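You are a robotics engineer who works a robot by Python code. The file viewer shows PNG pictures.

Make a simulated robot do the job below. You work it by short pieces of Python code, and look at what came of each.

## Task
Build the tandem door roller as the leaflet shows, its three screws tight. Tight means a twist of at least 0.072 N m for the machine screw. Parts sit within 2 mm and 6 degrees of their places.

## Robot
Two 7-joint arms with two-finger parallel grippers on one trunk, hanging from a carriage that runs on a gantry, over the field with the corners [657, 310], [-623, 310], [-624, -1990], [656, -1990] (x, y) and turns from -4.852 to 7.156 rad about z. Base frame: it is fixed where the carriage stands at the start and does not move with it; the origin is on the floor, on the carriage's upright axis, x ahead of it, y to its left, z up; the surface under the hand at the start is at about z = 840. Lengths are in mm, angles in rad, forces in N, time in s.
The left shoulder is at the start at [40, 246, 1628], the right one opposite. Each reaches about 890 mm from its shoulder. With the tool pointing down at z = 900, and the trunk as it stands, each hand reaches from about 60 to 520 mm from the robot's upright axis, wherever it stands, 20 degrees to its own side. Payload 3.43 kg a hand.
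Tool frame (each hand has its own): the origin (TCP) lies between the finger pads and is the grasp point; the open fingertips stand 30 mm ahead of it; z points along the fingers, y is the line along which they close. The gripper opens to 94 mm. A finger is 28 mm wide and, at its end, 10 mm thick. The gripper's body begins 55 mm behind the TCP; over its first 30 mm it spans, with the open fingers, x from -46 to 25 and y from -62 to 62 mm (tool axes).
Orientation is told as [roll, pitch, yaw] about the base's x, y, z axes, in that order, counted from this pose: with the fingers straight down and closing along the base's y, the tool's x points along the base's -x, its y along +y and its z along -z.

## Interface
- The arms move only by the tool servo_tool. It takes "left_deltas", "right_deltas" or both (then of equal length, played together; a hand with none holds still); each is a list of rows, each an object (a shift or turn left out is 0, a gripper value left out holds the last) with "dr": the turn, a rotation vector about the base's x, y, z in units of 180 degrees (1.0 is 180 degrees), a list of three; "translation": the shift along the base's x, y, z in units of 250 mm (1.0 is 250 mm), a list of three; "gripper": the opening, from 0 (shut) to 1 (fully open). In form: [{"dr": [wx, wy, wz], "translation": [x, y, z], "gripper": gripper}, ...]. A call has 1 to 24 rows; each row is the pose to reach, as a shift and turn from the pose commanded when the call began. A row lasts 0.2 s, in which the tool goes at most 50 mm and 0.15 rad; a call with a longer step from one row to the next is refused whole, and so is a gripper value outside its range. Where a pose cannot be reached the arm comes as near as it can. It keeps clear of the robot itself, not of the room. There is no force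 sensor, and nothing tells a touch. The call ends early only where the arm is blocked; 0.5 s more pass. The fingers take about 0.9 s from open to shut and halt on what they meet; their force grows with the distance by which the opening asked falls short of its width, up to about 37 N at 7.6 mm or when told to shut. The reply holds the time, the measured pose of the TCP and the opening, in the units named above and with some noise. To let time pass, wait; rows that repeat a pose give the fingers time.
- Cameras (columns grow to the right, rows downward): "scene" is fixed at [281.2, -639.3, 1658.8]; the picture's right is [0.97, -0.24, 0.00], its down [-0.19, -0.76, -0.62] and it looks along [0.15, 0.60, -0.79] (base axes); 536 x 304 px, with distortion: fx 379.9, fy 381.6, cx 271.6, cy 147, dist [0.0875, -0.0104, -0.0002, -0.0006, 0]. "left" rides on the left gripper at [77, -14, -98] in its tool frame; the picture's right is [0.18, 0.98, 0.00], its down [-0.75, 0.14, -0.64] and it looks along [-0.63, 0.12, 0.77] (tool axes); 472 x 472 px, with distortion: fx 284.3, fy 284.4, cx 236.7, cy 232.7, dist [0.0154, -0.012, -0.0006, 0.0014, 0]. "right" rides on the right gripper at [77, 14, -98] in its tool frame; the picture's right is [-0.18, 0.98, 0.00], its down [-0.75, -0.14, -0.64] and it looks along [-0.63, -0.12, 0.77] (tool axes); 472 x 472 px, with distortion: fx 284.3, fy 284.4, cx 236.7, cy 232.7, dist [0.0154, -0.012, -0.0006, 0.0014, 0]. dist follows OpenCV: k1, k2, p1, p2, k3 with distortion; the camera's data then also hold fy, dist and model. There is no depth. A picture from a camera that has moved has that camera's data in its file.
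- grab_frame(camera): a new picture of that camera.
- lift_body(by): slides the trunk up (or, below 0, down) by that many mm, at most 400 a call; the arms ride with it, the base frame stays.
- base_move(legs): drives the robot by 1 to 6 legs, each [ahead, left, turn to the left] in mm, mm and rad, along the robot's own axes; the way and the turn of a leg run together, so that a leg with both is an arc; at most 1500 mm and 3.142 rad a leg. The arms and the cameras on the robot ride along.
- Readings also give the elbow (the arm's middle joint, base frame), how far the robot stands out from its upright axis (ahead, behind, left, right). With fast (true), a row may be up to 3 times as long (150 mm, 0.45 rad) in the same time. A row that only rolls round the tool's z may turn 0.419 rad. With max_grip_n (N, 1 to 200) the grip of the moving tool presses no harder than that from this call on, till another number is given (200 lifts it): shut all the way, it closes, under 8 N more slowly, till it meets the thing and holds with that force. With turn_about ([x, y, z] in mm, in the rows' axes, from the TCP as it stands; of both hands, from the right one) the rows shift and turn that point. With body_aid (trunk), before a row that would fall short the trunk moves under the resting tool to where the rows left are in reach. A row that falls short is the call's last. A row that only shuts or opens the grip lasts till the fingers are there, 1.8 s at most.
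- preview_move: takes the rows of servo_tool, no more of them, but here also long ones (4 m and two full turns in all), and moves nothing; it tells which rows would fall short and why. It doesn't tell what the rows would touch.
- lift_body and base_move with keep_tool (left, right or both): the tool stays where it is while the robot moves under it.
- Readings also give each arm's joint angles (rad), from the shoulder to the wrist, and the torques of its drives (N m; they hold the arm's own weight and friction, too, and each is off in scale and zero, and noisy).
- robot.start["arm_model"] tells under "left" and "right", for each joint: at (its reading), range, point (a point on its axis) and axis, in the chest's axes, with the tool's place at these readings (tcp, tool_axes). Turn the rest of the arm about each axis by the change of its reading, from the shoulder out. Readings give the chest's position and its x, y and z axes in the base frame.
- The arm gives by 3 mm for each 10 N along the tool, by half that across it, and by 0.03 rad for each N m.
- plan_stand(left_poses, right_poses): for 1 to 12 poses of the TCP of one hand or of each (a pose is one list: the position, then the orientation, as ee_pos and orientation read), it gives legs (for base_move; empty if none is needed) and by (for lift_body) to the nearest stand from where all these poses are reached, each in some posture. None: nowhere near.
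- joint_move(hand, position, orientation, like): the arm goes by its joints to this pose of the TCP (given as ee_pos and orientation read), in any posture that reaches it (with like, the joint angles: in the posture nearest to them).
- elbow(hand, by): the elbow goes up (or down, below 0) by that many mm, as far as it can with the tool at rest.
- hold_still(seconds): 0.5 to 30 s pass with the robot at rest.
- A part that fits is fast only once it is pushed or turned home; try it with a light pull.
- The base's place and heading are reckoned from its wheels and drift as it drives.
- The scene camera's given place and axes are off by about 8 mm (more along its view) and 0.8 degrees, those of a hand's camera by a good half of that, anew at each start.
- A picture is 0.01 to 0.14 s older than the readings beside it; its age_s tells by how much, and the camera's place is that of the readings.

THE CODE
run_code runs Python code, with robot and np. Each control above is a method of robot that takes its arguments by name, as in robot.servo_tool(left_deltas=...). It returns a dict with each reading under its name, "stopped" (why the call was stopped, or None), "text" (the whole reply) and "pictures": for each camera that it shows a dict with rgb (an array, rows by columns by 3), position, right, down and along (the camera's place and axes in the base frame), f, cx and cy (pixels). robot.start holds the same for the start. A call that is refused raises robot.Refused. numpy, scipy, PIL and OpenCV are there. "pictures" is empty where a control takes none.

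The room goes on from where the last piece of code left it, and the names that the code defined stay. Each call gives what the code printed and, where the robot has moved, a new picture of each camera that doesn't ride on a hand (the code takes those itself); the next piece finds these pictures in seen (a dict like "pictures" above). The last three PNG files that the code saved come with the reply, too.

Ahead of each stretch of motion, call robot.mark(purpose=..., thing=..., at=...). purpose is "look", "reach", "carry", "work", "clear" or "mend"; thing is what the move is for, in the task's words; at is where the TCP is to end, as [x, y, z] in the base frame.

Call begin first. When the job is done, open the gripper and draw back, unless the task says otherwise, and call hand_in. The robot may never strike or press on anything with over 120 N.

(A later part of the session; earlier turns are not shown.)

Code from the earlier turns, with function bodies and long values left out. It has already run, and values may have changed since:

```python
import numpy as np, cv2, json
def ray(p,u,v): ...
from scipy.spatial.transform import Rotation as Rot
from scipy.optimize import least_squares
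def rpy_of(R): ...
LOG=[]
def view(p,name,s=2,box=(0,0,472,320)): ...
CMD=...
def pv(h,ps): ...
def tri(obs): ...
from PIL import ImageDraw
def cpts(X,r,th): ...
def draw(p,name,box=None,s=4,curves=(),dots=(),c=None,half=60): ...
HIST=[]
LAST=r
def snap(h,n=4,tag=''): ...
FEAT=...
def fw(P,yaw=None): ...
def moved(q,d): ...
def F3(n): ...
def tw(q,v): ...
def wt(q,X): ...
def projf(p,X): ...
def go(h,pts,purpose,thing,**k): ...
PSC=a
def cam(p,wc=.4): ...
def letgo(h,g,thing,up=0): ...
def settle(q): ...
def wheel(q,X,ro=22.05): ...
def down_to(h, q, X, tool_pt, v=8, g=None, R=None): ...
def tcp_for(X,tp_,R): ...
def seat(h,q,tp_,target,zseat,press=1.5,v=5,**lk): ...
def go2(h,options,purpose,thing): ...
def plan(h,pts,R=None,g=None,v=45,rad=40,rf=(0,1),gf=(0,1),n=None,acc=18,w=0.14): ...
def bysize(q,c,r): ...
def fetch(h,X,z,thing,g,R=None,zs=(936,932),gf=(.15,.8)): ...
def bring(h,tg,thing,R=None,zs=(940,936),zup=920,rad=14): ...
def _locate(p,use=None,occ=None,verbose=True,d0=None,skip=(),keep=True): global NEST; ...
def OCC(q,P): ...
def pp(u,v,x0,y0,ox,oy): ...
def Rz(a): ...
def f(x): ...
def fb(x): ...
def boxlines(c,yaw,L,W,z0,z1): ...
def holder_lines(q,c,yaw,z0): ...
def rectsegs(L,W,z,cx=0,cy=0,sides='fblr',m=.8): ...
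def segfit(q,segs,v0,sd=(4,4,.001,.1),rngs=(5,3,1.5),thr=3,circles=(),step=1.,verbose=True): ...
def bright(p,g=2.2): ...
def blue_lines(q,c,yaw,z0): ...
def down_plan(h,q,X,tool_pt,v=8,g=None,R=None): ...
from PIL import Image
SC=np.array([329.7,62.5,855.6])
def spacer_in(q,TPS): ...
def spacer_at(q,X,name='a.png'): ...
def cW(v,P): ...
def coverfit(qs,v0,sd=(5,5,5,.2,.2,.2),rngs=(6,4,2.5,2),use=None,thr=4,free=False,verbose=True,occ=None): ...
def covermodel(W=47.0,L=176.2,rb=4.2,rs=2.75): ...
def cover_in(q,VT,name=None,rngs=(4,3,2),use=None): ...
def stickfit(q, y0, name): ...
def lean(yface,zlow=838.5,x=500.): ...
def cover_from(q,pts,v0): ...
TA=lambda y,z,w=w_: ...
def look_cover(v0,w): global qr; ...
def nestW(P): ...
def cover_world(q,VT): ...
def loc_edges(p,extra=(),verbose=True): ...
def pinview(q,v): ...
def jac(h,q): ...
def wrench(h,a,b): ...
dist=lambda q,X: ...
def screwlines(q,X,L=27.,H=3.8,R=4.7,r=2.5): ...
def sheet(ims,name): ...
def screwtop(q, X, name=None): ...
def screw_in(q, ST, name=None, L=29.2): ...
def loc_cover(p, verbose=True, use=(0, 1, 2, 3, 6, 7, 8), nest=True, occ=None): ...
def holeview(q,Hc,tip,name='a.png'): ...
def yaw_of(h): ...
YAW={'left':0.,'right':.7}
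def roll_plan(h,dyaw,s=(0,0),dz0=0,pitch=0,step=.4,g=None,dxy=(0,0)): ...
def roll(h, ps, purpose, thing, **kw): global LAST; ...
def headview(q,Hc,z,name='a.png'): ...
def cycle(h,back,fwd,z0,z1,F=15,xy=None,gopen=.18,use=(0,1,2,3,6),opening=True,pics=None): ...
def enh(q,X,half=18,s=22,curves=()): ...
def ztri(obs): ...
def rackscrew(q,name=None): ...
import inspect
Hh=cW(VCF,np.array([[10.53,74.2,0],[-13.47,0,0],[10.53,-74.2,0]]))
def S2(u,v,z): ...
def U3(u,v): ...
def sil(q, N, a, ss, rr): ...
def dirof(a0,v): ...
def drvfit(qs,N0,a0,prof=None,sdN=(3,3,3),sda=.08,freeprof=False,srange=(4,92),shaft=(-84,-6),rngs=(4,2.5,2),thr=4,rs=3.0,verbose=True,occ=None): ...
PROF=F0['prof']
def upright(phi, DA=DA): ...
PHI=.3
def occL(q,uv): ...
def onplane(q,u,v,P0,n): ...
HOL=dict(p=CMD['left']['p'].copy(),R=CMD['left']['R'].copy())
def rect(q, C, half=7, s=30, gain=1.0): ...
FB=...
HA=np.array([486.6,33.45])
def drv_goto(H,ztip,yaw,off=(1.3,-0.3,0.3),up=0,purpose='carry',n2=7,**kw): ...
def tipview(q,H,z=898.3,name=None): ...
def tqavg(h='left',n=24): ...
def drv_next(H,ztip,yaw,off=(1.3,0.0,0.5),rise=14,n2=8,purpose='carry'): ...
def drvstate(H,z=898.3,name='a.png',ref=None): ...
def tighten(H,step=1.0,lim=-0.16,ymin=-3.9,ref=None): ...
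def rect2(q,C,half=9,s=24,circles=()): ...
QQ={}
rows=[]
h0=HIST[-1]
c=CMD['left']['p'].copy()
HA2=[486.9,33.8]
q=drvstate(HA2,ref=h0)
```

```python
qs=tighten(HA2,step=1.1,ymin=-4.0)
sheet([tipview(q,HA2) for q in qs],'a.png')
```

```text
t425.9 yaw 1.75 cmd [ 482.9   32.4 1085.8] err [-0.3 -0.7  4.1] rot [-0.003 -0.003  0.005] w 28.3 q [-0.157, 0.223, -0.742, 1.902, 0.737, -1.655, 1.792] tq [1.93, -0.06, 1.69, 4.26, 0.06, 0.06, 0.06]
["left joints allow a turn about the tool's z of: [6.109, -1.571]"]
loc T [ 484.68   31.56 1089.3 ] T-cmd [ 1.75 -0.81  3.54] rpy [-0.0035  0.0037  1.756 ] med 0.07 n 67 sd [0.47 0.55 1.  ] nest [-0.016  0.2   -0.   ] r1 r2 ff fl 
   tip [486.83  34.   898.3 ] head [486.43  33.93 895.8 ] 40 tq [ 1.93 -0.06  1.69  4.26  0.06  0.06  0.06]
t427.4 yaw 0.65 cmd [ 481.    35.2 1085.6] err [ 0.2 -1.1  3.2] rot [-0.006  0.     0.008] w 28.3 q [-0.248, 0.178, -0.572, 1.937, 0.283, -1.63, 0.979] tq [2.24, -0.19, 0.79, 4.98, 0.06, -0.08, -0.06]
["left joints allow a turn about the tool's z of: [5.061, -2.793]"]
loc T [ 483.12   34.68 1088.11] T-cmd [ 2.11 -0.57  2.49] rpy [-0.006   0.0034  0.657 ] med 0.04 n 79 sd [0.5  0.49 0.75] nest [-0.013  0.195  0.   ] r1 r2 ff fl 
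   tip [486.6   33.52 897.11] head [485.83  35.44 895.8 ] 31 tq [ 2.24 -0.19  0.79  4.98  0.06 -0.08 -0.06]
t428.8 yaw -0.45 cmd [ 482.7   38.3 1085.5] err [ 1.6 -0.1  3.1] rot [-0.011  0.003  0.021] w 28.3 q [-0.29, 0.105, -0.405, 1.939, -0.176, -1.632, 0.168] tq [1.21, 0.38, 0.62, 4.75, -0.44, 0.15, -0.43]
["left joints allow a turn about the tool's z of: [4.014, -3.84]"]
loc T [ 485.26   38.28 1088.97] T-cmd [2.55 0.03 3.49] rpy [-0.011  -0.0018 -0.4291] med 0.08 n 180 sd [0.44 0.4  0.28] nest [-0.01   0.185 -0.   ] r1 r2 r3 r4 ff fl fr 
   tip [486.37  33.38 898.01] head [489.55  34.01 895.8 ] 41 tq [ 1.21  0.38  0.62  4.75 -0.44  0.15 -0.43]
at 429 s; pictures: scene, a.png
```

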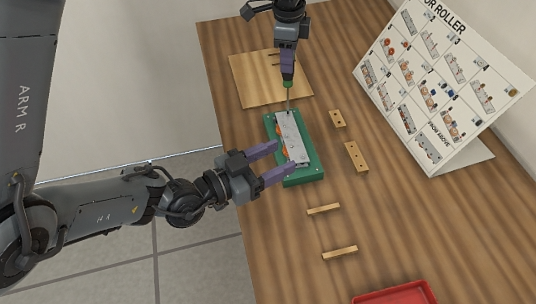

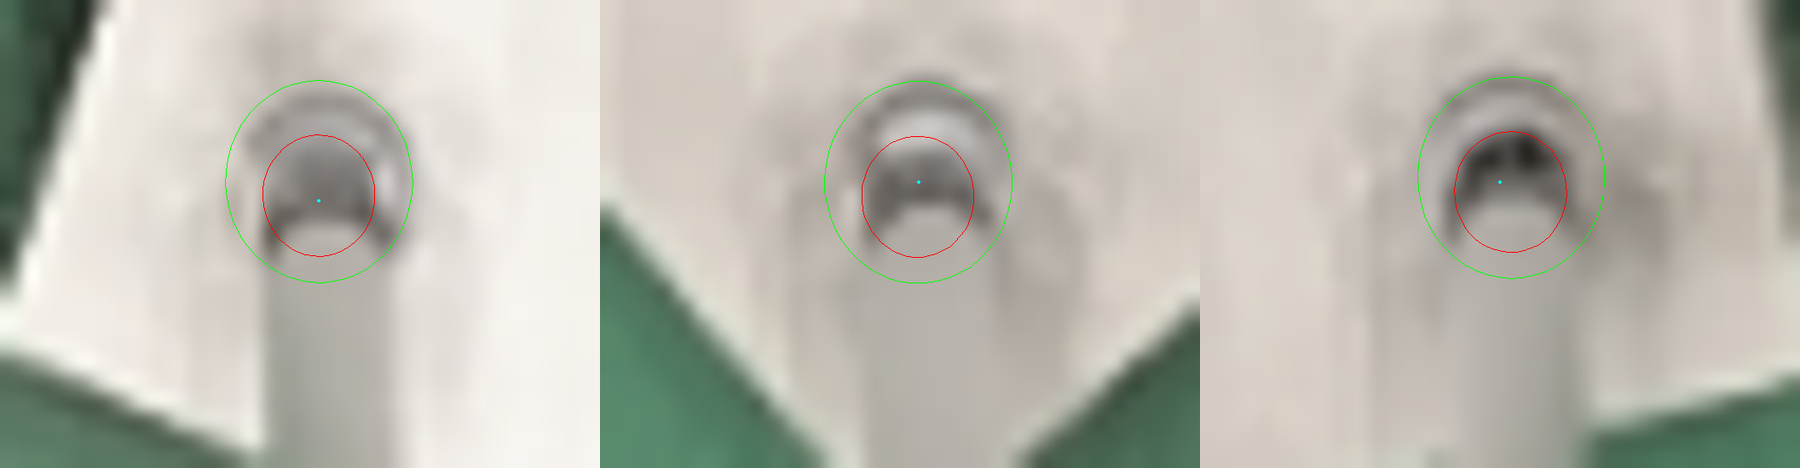

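```python
c=CMD['left']['p'].copy()
go('left',[c+[0,0,24],[478,-90,1112],HOL['p']],'carry','screwdriver',R=HOL['R'],v=28,rf=(.12,1),rad=14); YAW['left']=PHI-np.pi/2
pL=snap('left',n=10); pR=snap('right',n=10); qL=cam(pL); qR=cam(pR)
FB2=drvfit([qL,qR],tw(qL,[-1.2,-1,89.8]),qL['RT']@np.array([.015,.01,-1.]),PROF,sdN=(2,2,2),sda=.02,srange=(4,20),shaft=(-86,-6),rs=3.0,occ=lambda q,uv:(uv[:,1]>120) if q['cam']=='left' else uv[:,1]>178)
print(FB['N'],FB['a'])
view(pL,'a.png',s=3); view(pR,'b.png',s=3)
```

```text
t431.4 left cmd [ 469.6 -190.2 1105.5] err [ 3.9 -1.5  8.5] rot [ 0.023 -0.039 -0.012] w 41.2 q [0.089, -0.131, -0.918, 1.534, -0.426, -1.7, 0.07] chest 1620.0
neck [ 468.2  -192.6  1018.57] axis [-0.1419 -0.094   0.9854] sd [0.33  0.189 0.83  0.005 0.004] n [39, 21] med 0.24 
[ 468.97525449 -191.0665891  1015.60932463] [0.00942042 0.00451188 0.99994545]
at 432 s; pictures: scene, a.png, b.png
```

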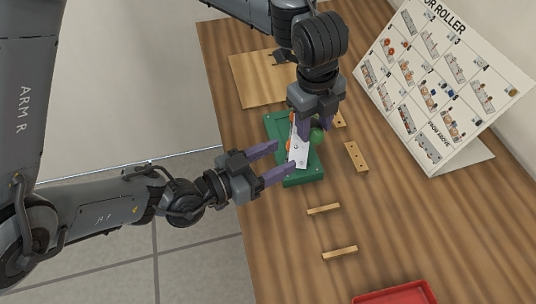

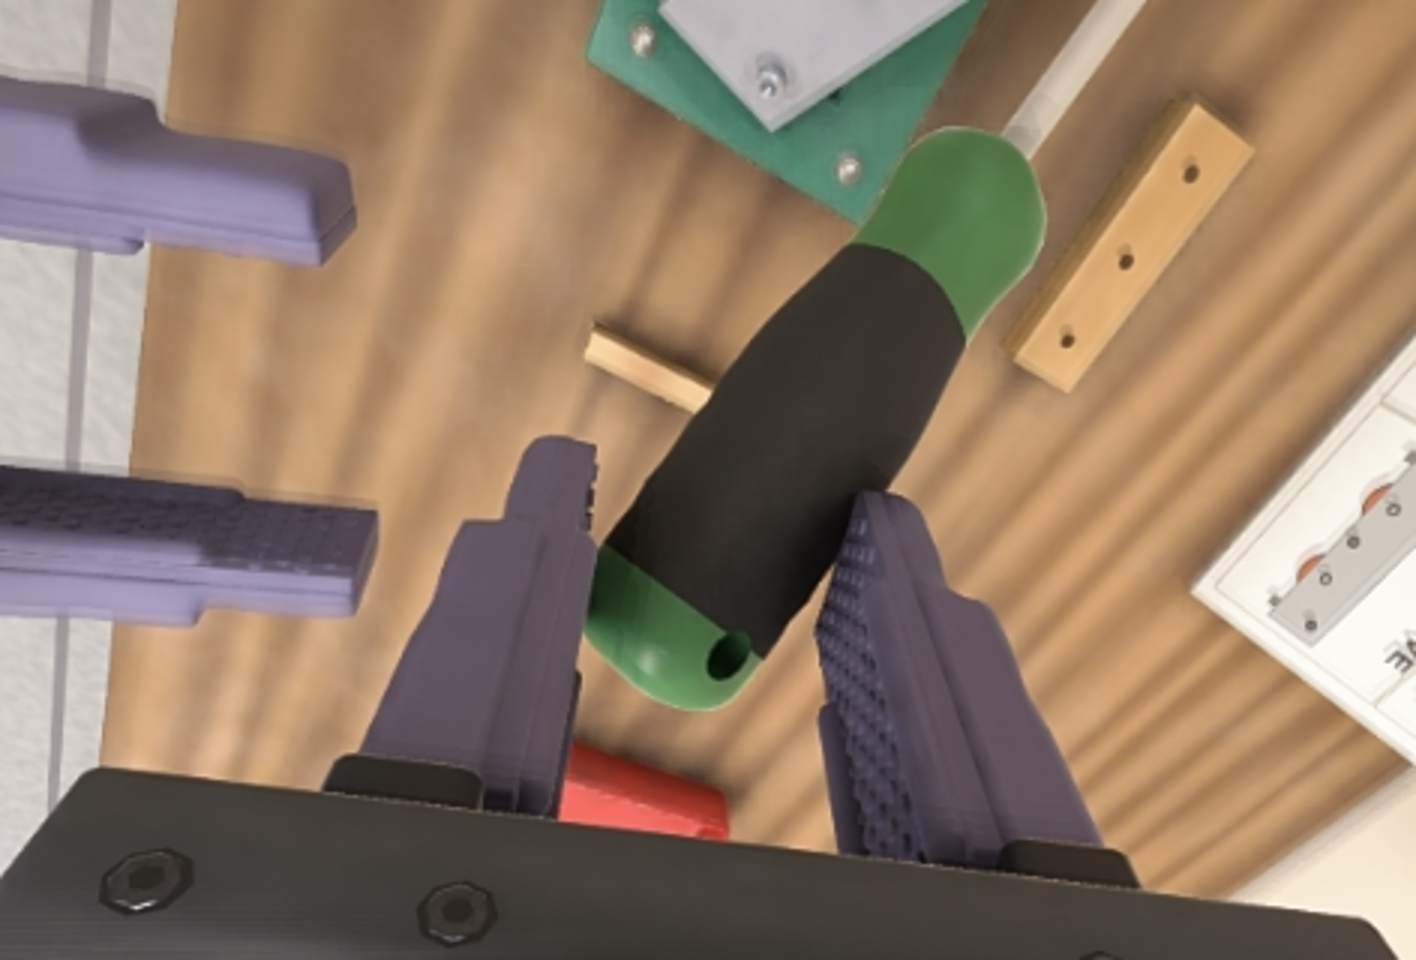

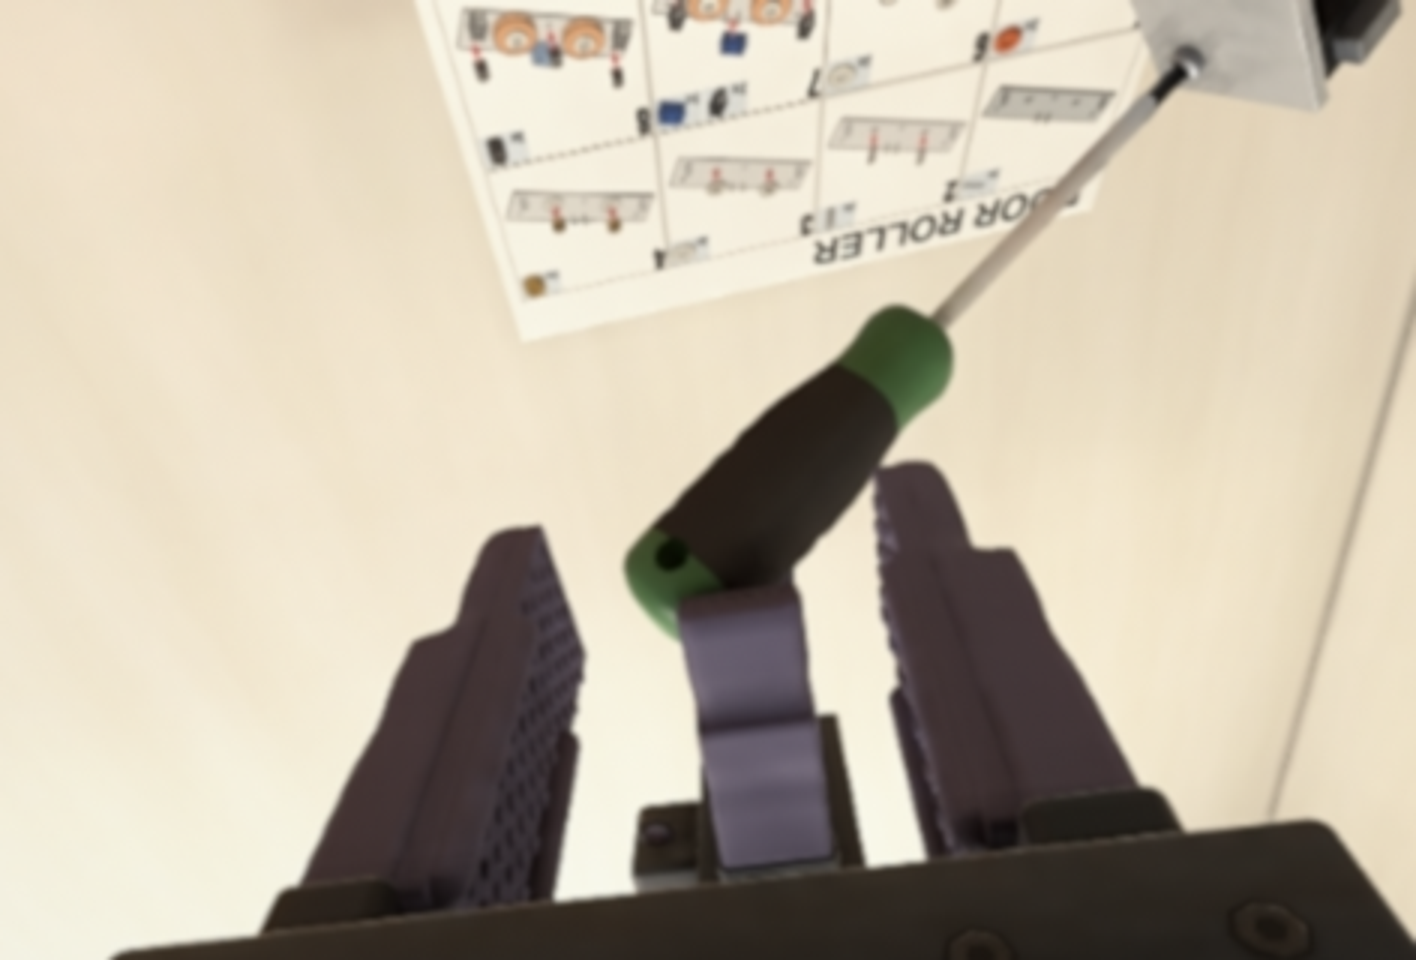

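```python
print(LAST['text'])
pL=snap('left',n=10); pR=snap('right',n=10)
ims=[robot.grab_frame(camera='scene')['pictures']['scene'] for _ in range(8)]
S=dict(ims[0]); S['rgb']=np.mean([i['rgb'] for i in ims],0).astype(np.uint8)
Image.fromarray(S['rgb'][70:200,240:370]).resize((130*9,130*9),Image.BICUBIC).save('c.png')
view(pL,'a.png',s=3); view(pR,'b.png',s=3)
```

```text
clock: 431.4
left_ee_pos: [473.5, -191.7, 1114.0]
left_orientation: [0.044, 0.011, -1.283]
left_gripper_width: 41.2
left_joint angles: [0.089, -0.131, -0.918, 1.534, -0.426, -1.7, 0.07]
left_joint torques: [0.02, -4.66, 0.47, 2.71, 0.24, 0.22, 0.31]
left_elbow: [280.7, 105.4, 1290.7]
right_ee_pos: [383.1, -217.1, 1053.5]
right_orientation: [-0.119, -1.496, 0.42]
right_gripper_width: 52.5
right_joint angles: [-0.59, 0.415, -0.831, 1.433, 0.794, 0.681, 0.389]
right_joint torques: [-4.31, 0.57, -0.94, 9.87, 0.92, 0.94, -0.15]
right_elbow: [64.3, -428.8, 1342.2]
left joints allow a turn about the tool's z of: [0.175, -2.793]
trunk travel left (down, up): [-773.0, 8.0]
robot x, y, heading: [190.5, -67.5, -0.007]
stands out: [337.0, 199.0, 310.0, 446.0]
chest position: [189.4, -68.9, 1620.0]
chest axes: [[1.0, -0.0048, 0.0011], [0.0048, 1.0, -0.0001], [-0.0011, 0.0001, 1.0]]
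at 432 s; pictures: c.png, a.png, b.png
```

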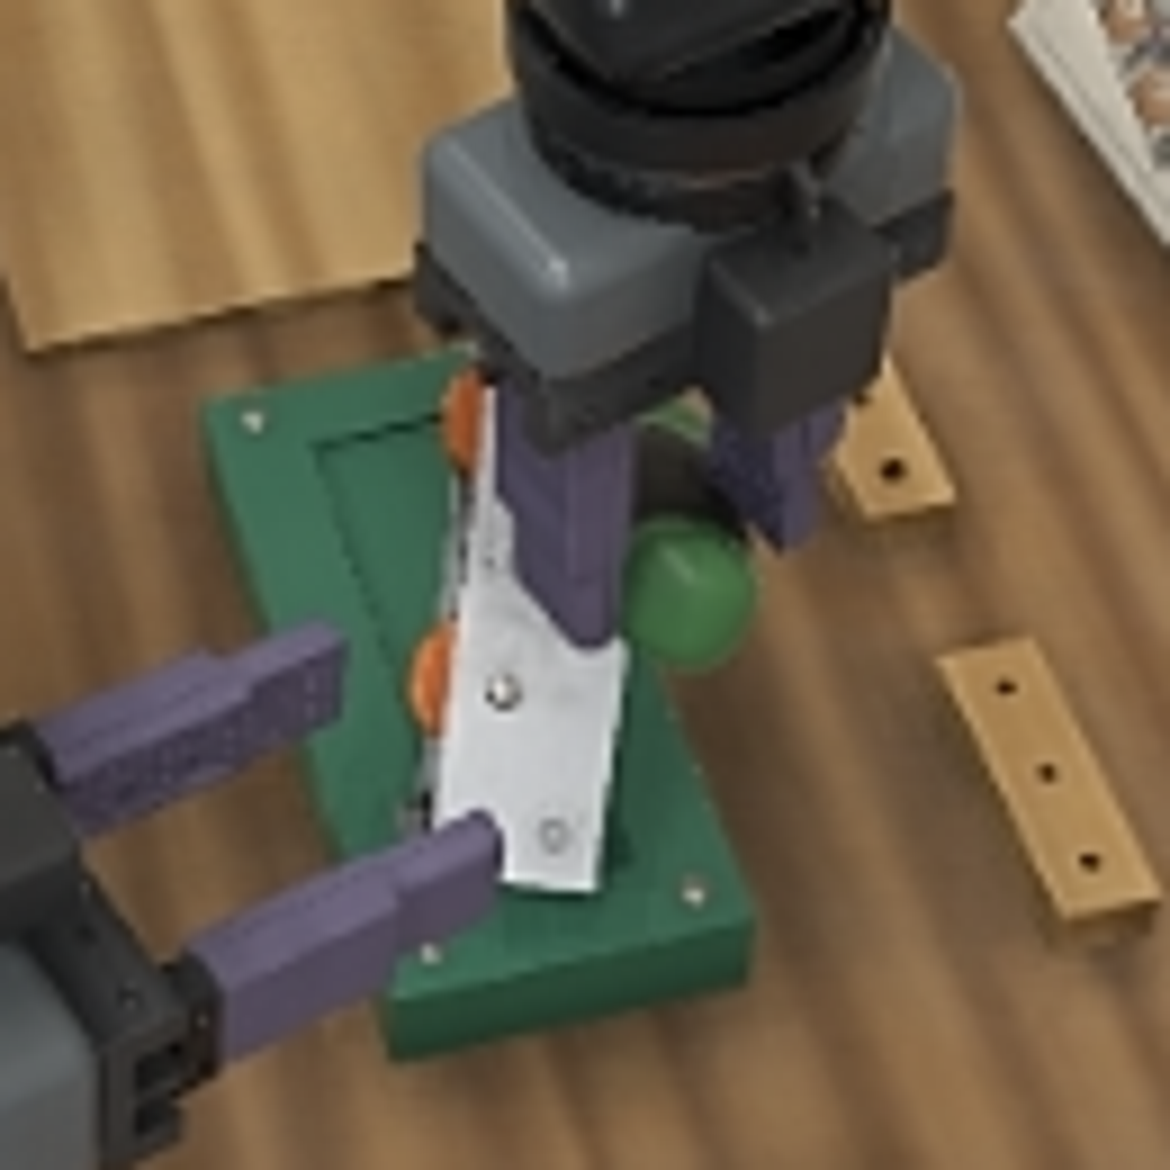

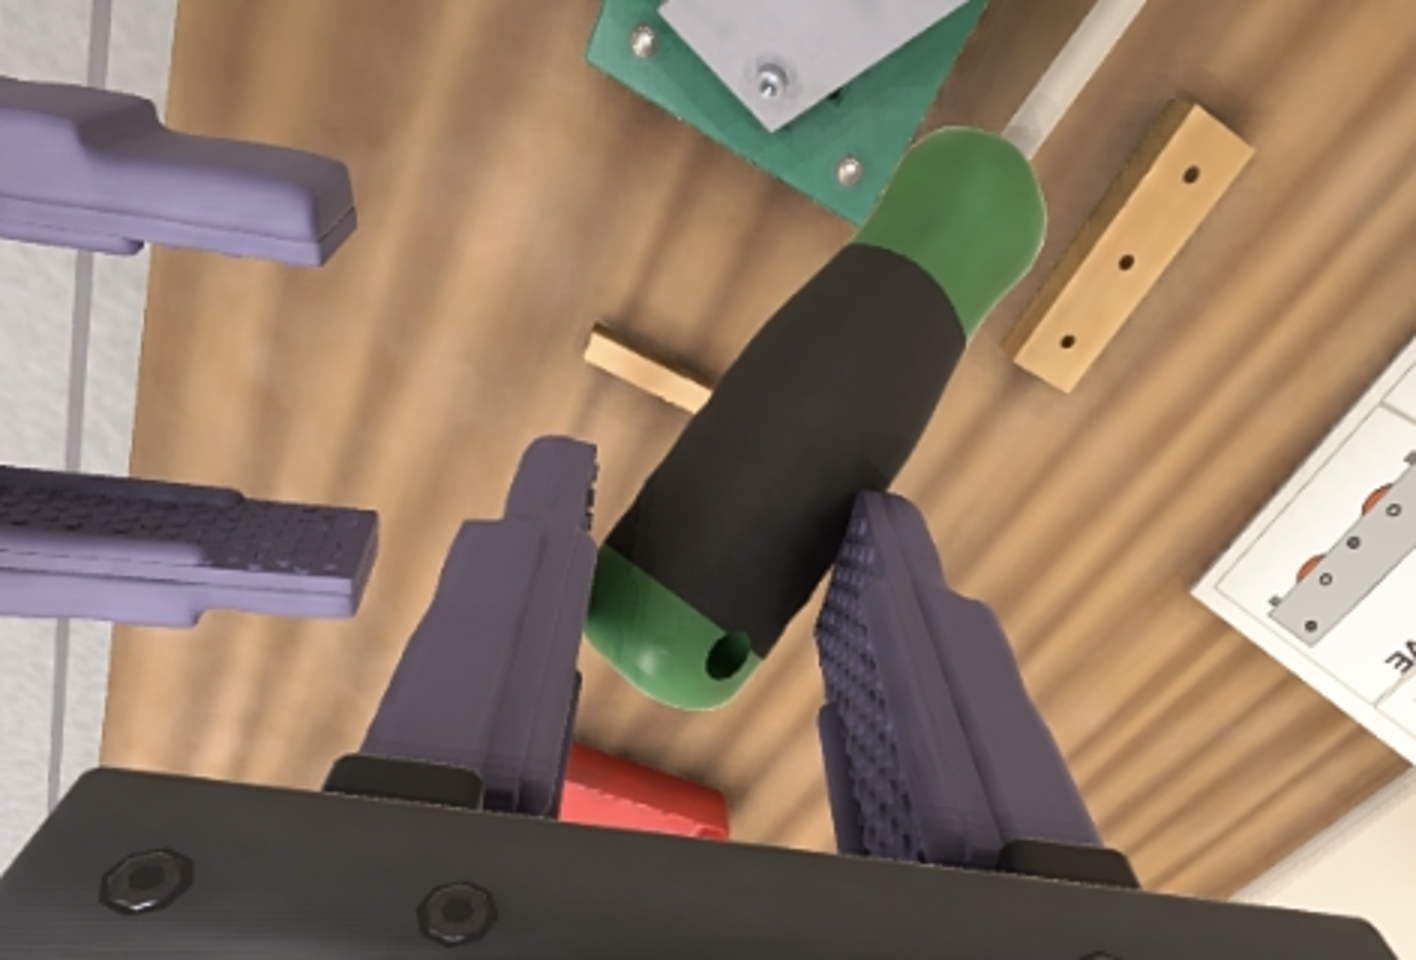

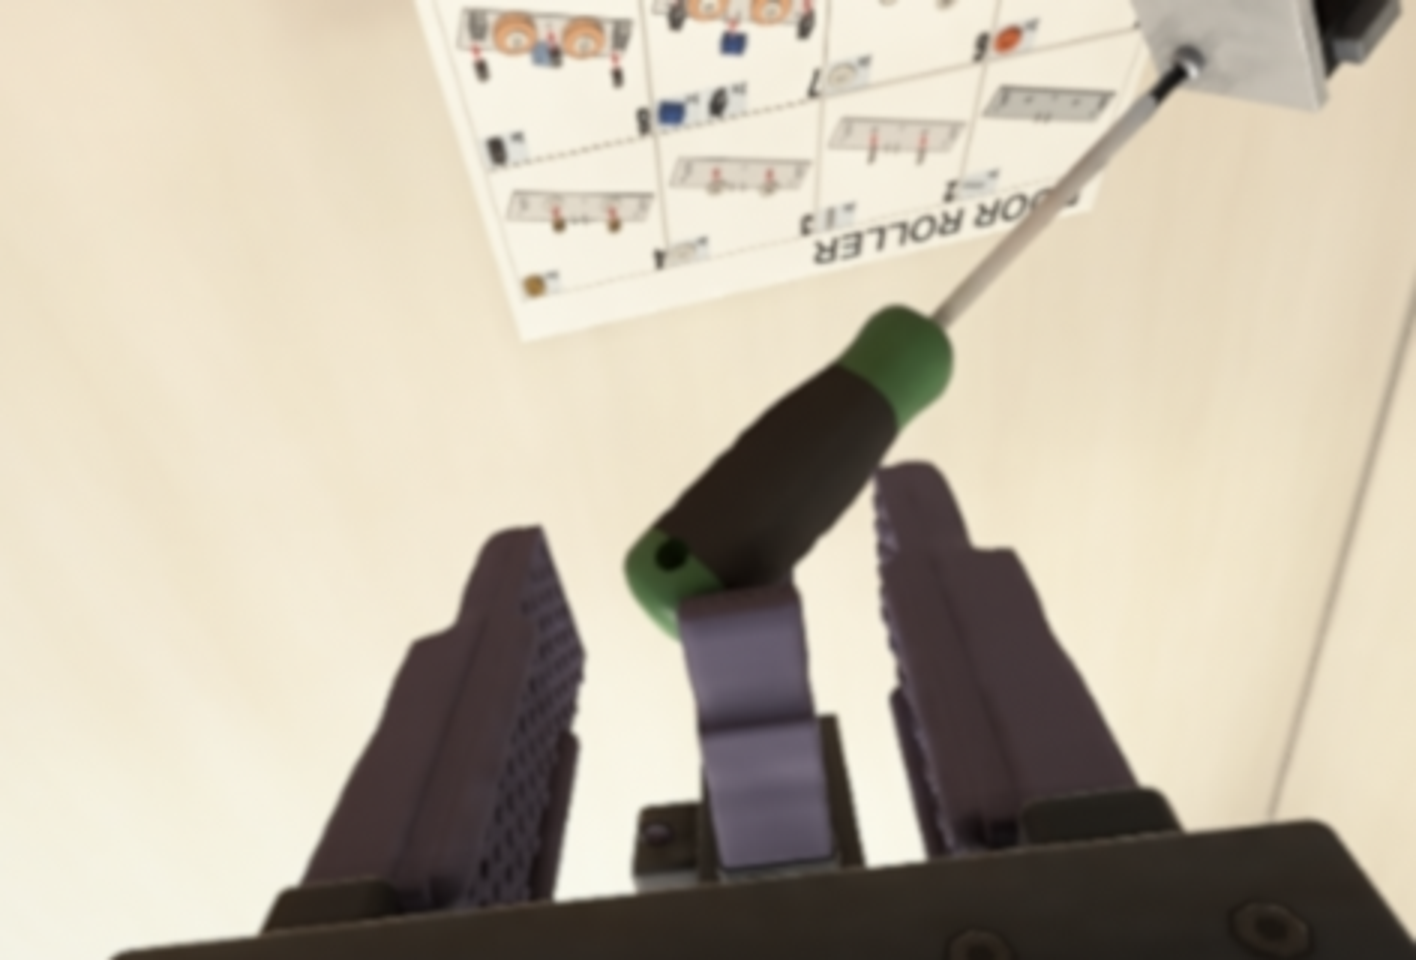

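```python
print(type(SC), type(PSC))
print({k:v for k,v in FEAT.items()})
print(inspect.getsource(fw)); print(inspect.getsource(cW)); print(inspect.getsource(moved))
qL0=cam(pL,0); qR0=cam(pR,0.4)
print(qL0['T'],rpy_of(qL0['RT']))
for n in ('r1','r2','r3','r4'):
    X=F3(n); print(n,np.round(X,1),(projf(qL0,X)[0]*3).round(),((projf(S,X)[0]-[240,70])*9+4).round())
```

```text
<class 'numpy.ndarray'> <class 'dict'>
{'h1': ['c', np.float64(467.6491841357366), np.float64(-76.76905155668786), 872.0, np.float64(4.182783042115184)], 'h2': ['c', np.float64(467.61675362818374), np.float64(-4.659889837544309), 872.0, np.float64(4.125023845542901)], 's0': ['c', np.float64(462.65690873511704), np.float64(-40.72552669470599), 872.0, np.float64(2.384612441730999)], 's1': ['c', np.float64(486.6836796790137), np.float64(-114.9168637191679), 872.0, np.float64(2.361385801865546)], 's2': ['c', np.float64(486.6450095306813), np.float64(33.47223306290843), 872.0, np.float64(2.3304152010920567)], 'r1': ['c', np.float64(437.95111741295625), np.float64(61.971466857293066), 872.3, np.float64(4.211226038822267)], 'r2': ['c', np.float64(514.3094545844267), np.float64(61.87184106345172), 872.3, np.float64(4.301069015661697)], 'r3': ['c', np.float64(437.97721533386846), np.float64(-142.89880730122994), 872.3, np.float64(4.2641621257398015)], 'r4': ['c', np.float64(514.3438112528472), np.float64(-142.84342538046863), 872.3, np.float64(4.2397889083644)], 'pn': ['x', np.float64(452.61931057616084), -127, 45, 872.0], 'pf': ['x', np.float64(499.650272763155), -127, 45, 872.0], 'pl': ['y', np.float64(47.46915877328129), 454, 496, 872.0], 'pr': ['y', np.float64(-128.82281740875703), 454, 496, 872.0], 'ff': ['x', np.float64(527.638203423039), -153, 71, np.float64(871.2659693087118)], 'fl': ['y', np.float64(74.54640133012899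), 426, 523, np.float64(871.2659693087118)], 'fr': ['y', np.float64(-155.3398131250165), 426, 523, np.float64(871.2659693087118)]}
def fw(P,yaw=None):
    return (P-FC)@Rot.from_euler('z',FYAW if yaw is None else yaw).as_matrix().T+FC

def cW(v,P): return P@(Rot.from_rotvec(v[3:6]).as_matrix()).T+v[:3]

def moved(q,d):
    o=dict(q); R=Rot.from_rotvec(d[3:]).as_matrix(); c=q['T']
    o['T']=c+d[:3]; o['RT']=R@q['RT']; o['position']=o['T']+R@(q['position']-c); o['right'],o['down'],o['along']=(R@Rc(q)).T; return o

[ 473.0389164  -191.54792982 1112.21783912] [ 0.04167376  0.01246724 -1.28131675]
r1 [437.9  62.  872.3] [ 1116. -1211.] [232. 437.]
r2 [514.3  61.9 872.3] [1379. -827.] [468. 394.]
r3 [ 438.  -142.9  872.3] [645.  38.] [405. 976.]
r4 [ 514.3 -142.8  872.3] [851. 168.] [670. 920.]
at 432 s; pictures: none, as the robot has not moved
```

```python
def U9(u,v): return 240+(u+.5)/9-.5,70+(v+.5)/9-.5
# scene offset from the rivets
so_=np.mean([np.array(U9(*a))-projf(S,F3(n))[0] for n,a in (('r1',(253,418)),('r3',(429,953)),('r4',(694,892)))],0); print(so_)
hx,hy=23.45,88.25
OBS=[(qL0,U3(772,130),[hx,-hy,0],1),(qL0,U3(660,12),[-hx,-hy,0],1),(qL0,U3(769,84),[10.53,-74.2,3.8],1),
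     (qR0,U3(1186,69),[10.53,74.2,3.8],1),(qR0,U3(1316,106),[-hx,hy,0],1),
     (S,np.array(U9(597,888))-so_,[hx,-hy,0],1.5),(S,np.array(U9(553,835))-so_,[10.53,-74.2,3.8],1.5),(S,np.array(U9(503,690))-so_,[-8.5,-36.05,1],1.5)]
def res(v):
    r=[(projf(q,cW(v,np.array([X])))[0]-uv)*w for q,uv,X,w in OBS]
    # left picture: a point on the cover's long edge; both pictures: the screwdriver's axis along the screw
    def linedist(q,uv,A,B):
        a,b=projf(q,cW(v,np.array([A,B]))); d=(b-a)/np.linalg.norm(b-a); return [np.cross(d,np.array(uv)-a)]
    r.append(linedist(qL0,U3(964,2),[hx,-hy,0],[hx,-30,0]))
    return np.concatenate(r)
v0=np.array([490,-60,950,.8,0,-.3]); so=least_squares(res,v0,x_scale=[1,1,1,.01,.01,.01]); VT=so.x
print(VT.round(3),so.fun.round(1)); RA=Rot.from_rotvec(VT[3:]).as_matrix(); print(RA.round(3))
for nm,X in (('bottom B corner',[hx,-hy,-24]),('bottom other corner',[-hx,-hy,-24]),('A head',[10.53,74.2,3.8]),('neck',[10.53,74.2,103]),('end',[10.53,74.2,211])):
    W=cW(VT,np.array([X])); print(nm,W[0].round(1),(projf(qL0,W)[0]*3).round(),(projf(qR0,W)[0]*3).round())
# screwdriver by itself
print('neck',tri([(qL0,*U3(1012,152)),(qR0,*U3(935,327))]))
a0=RA[:,2]
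FD=drvfit([qL0,qR0],tri([(qL0,*U3(1012,152)),(qR0,*U3(935,327))])[0],a0,PROF*.97,sdN=(5,5,5),sda=.2,srange=(4,70),shaft=(-80,-6),rs=3.0,rngs=(8,5,3,2))
sheet([draw(qL0,None,box=(150,0,420,300),s=3,curves=FD['cur'](qL0)),draw(qR0,None,box=(180,0,472,300),s=3,curves=FD['cur'](qR0))],'a.png')
print('tip',FD['N']-101*FD['a'],'end',FD['N']+108*FD['a'],'in tool',wt(qL0,FD['N']+108*FD['a']),FD['a']@qL0['RT'])
```

```text
[ 2.5637322  -2.60271772]
[ 4.88589e+02 -8.01700e+01  9.52714e+02  7.71000e-01  1.27000e-01
 -3.09000e-01] [ 0.2  0.4 -0.4 -1.   1.   1.1 -1.3 -1.3  1.4  1.3 -1.2  0.7  0.4  0.4
  0.5 -0.5  0.2]
[[ 0.947  0.32  -0.   ]
 [-0.228  0.675 -0.702]
 [-0.225  0.665  0.713]]
bottom B corner [ 482.5 -128.2  871.7] [793.  67.] [  914. -1013.]
bottom other corner [ 438.1 -117.5  882.2] [683. -60.] [ 1228. -1315.]
A head [ 522.3  -35.2 1002.4] [1407. -370.] [1181.   64.]
neck [ 522.3 -104.8 1073.1] [1312.  141.] [947. 394.]
end [ 522.3 -180.5 1150. ] [1153.  921.] [750. 672.]
neck (array([ 496.05166781, -122.84492167, 1044.99022612]), [0.3, 0.3])
neck [ 498.71 -119.2  1040.79] axis [ 0.0676 -0.7605  0.6458] sd [0.074 0.232 0.207 0.002 0.002] n [31, 71] med 0.32 
tip [491.87639342 -42.39082358 975.56020235] end [ 506.00927961 -201.33657102 1110.53246209] in tool [-18.81241715  28.71889111   2.64973533] [-0.74005676 -0.12485732 -0.66085296]
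at 432 s; pictures: a.png
```

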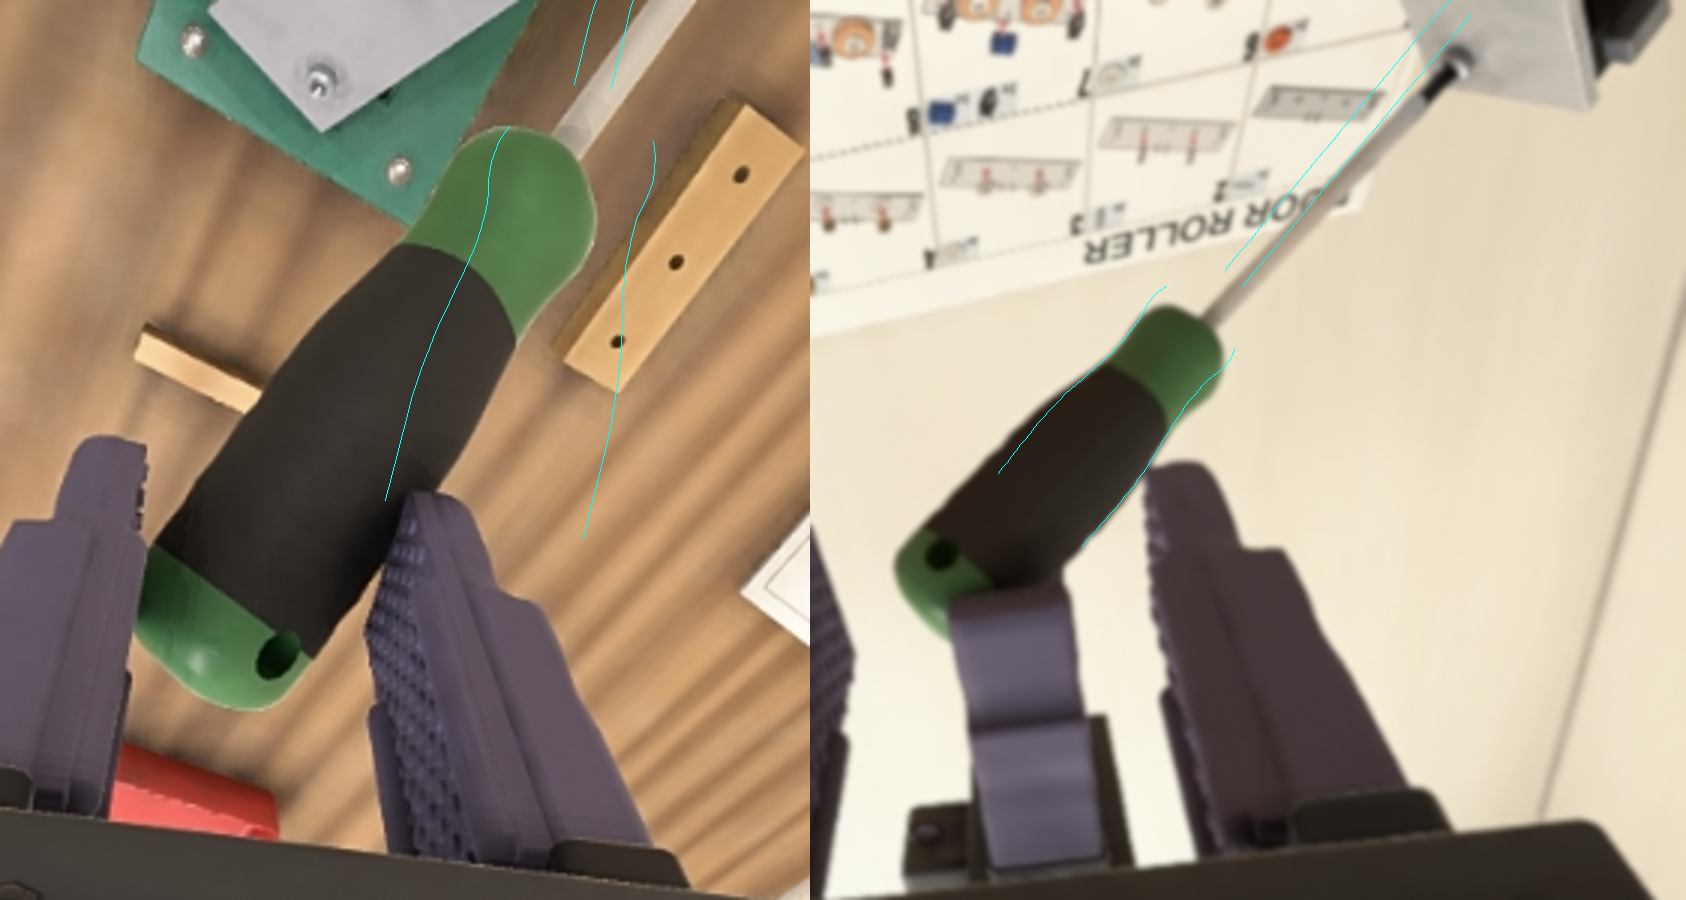

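```python
Nn=np.array([496.05,-122.85,1045.0]); a0=Nn-cW(VT,np.array([[10.53,74.2,3.0]]))[0]; print(np.linalg.norm(a0)); a0/=np.linalg.norm(a0)
FD=drvfit([qL0,qR0],Nn,a0,PROF*.96,sdN=(3,3,3),sda=.05,srange=(4,70),shaft=(-80,-6),rs=3.0,rngs=(5,3,2))
print('tip',FD['N']-101*FD['a'],'end',FD['N']+108*FD['a'])
for s in (35,50,60,70,80,90,100,108): print(s,(FD['N']+s*FD['a']).round(1),wt(qL0,FD['N']+s*FD['a']).round(1))
print('axis in tool',(FD['a']@qL0['RT']).round(3),'cocking',np.degrees(np.arccos(FD['a']@RA[:,2])),'axis in roller',(FD['a']@RA).round(3))
ref=[h for h in HIST if h['h']=='left' and abs(h['t']-402.4)<.06][0]; print(ref['tq'],HIST[-1]['tq']); print(wrench('left',ref,HIST[-1]))
sheet([draw(qL0,None,box=(150,0,420,300),s=3,curves=FD['cur'](qL0)),draw(qR0,None,box=(180,0,472,300),s=3,curves=FD['cur'](qR0))],'a.png')
Image.fromarray(pR['rgb'][0:50,365:472]).resize((107*14,700),Image.BICUBIC).save('b.png')
```

```text
101.71161907596256
neck [ 495.33 -125.41 1045.76] axis [-0.2549 -0.8733  0.4152] sd [0.068 0.189 0.089 0.001 0.001] n [64, 115] med 0.24 
tip [ 521.08172204  -37.21275688 1003.82325383] end [ 467.80063191 -219.72767978 1090.60129458]
35 [ 486.4 -156.  1060.3] [29.6 20.8 53.2]
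50 [ 482.6 -169.1 1066.5] [18.2 13.6 46.5]
60 [ 480.  -177.8 1070.7] [10.6  8.9 42.1]
70 [ 477.5 -186.5 1074.8] [ 3.1  4.1 37.6]
80 [ 474.9 -195.3 1079. ] [-4.5 -0.6 33.2]
90 [ 472.4 -204.  1083.1] [-12.1  -5.4  28.7]
100 [ 469.8 -212.7 1087.3] [-19.7 -10.1  24.3]
108 [ 467.8 -219.7 1090.6] [-25.8 -13.9  20.7]
axis in tool [-0.759 -0.475 -0.445] cocking 24.68895552094877 axis in roller [-0.135 -0.395  0.909]
[ 5.65 -7.89  0.89  7.44  0.06  0.06  0.05] [ 0.02 -4.66  0.47  2.71  0.24  0.22  0.31]
(array([ 3.41347839,  0.1804777 , 11.27840098,  0.50420502, -1.09833207,
       -0.26234574]), array([1.04251395, 1.77244602, 1.23672939, 0.39071973, 0.3330115 ,
       0.03063321]))
at 432 s; pictures: a.png, b.png
```

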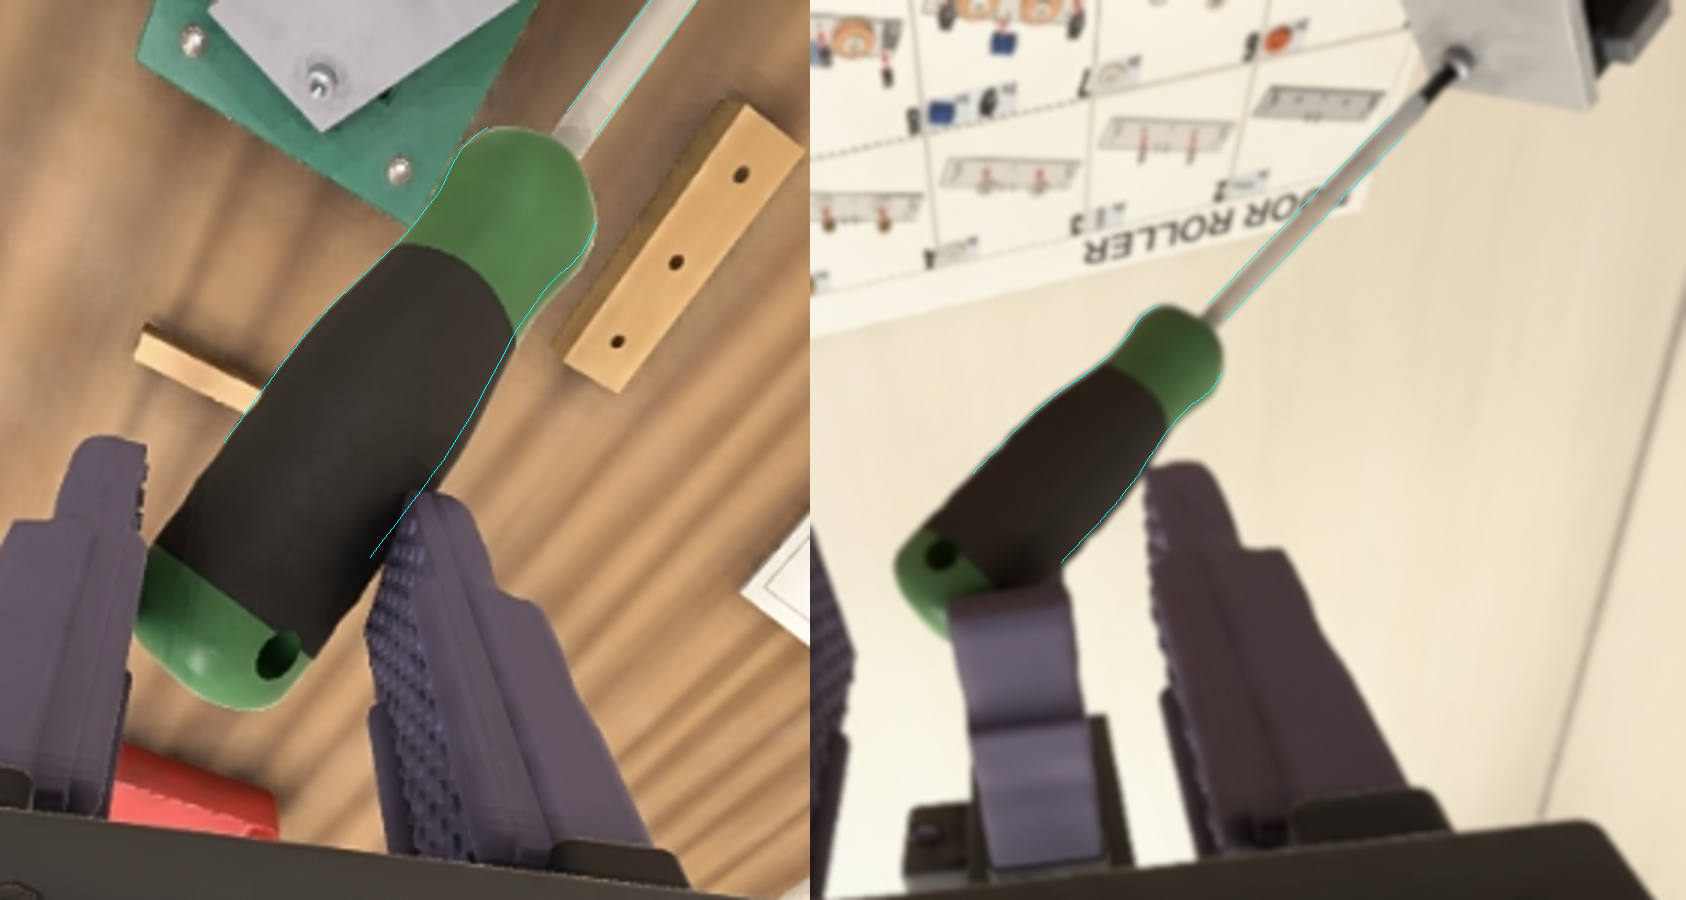

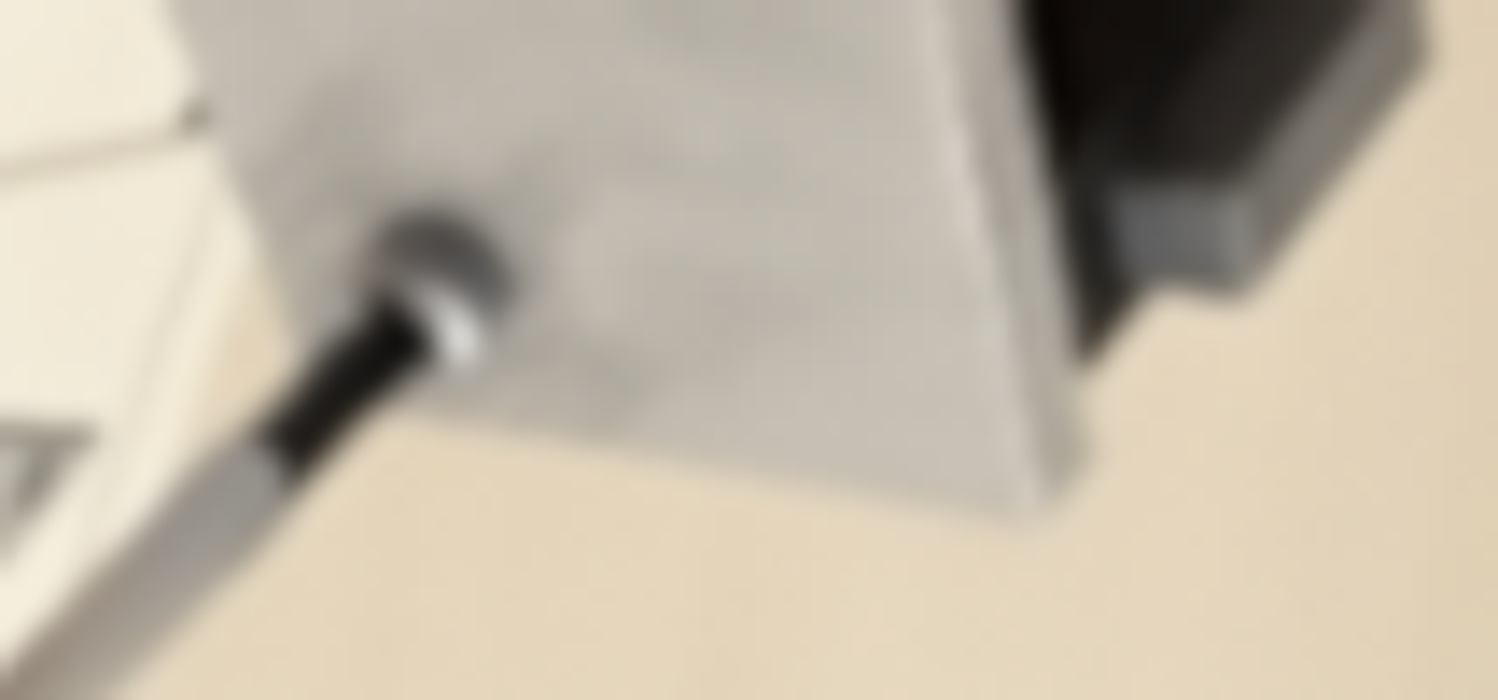

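```python
aD=FD['a']; ND=FD['N']
def raycyl(q,uv,r=14.5):
    d=ray(q,*uv); o=q['position']-ND; dp=d-aD*(d@aD); op=o-aD*(o@aD); A=dp@dp; B=2*op@dp; C=op@op-r*r; t=(-B-np.sqrt(max(B*B-4*A*C,0)))/(2*A); X=o+t*d; s=X@aD; u=X-s*aD; return s,u/np.linalg.norm(u)
print(raycyl(qR0,U3(671,554)),raycyl(qL0,U3(727,655)))
def Rgrasp(beta):
    x=-aD; z=np.cross(x,[0,0,1.]); z/=np.linalg.norm(z); z=Rot.from_rotvec(x*beta).apply(z); return np.c_[x,np.cross(z,x),z]
def boxpts(R,T,w):
    # surface points of a gripper's fingers (opening w) and body
    P=[]
    for sg in (1,-1):
        for z in np.arange(-55,32,4.3):
            th=10 if z>6 else 20
            for x in (-14,-7,0,7,14):
                for y in (w/2,w/2+th/2,w/2+th): P.append([x,sg*y,z])
    for z in (-55,-70,-85):
        for x in np.linspace(-46,25,8):
            for y in np.linspace(-62,62,13): P.append([x,y,z])
    return np.array(P)@R.T+T
from scipy.spatial import cKDTree
LT=cKDTree(np.r_[boxpts(qL0['RT'],qL0['T'],41.2),tw(qL0,[77,-14,-98])+np.random.RandomState(0).uniform(-22,22,(300,3))])
for beta in (-.5,-.25,0,.25,.5):
    Rg=Rgrasp(beta)
    Tg=ND+31*aD-20*Rg[:,2]
    print(beta,'z',Rg[:,2].round(2),'y',Rg[:,1].round(2),'T',Tg.round(1),'clear open/closed',LT.query(boxpts(Rg,Tg,52.5))[0].min().round(1),LT.query(boxpts(Rg,Tg,31))[0].min().round(1))
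    ps=plan('right',[Tg-70*Rg[:,2],Tg-40*Rg[:,2]],R=Rg,v=20,rf=(0,.8)); print('   ',len(ps),pv('right',ps),min(LT.query(boxpts(a['R'],a['p'],52.5))[0].min() for a in ps).round(1))
```

```text
(np.float64(90.15770228616081), array([-0.51769503, -0.23940519, -0.82138725])) (np.float64(90.8131095426353), array([0.68130915, 0.14248304, 0.71799472]))
-0.5 z [ 0.9  -0.05  0.44] y [-0.36  0.48  0.8 ] T [ 469.5 -151.4 1049.9] clear open/closed 19.8 13.8
    11 right hand would fall short: row 10 (row 10: the arm would meet the robot's body; short by 15.0 mm and 0.052 rad; the last pose is in reach with the trunk moved by -150.0 mm; with body_aid the robot looks for a place from which the rows are in reach) 33.8
-0.25 z [ 0.96 -0.17  0.23] y [-0.12  0.46  0.88] T [ 468.3 -149.  1054.1] clear open/closed 16.0 10.9
    11 right hand would fall short: row 8, 9, 10, 11 (row 8: the arm would meet the robot's body; short by 12.0 mm and 0.175 rad; the last pose is in reach with the trunk moved by -100.0 mm; with body_aid the robot looks for a place from which the rows are in reach) 34.9
0 z [ 0.96 -0.28  0.  ] y [0.12 0.4  0.91] T [ 468.2 -146.9 1058.6] clear open/closed 11.7 8.8
    12 right hand would fall short: row 9, 10, 11, 12 (row 9: the arm would meet the robot's body; short by 9.0 mm and 0.14 rad; the last pose is in reach with the trunk moved by -50.0 mm; with body_aid the robot looks for a place from which the rows are in reach) 33.0
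0.25 z [ 0.9  -0.37 -0.23] y [0.35 0.32 0.88] T [ 469.4 -145.1 1063.1] clear open/closed 9.2 7.1
    13 every row is in reach 29.3
0.5 z [ 0.79 -0.44 -0.44] y [0.56 0.22 0.8 ] T [ 471.7 -143.7 1067.4] clear open/closed 8.0 7.4
    14 every row is in reach 9.3
at 432 s; pictures: scene
```

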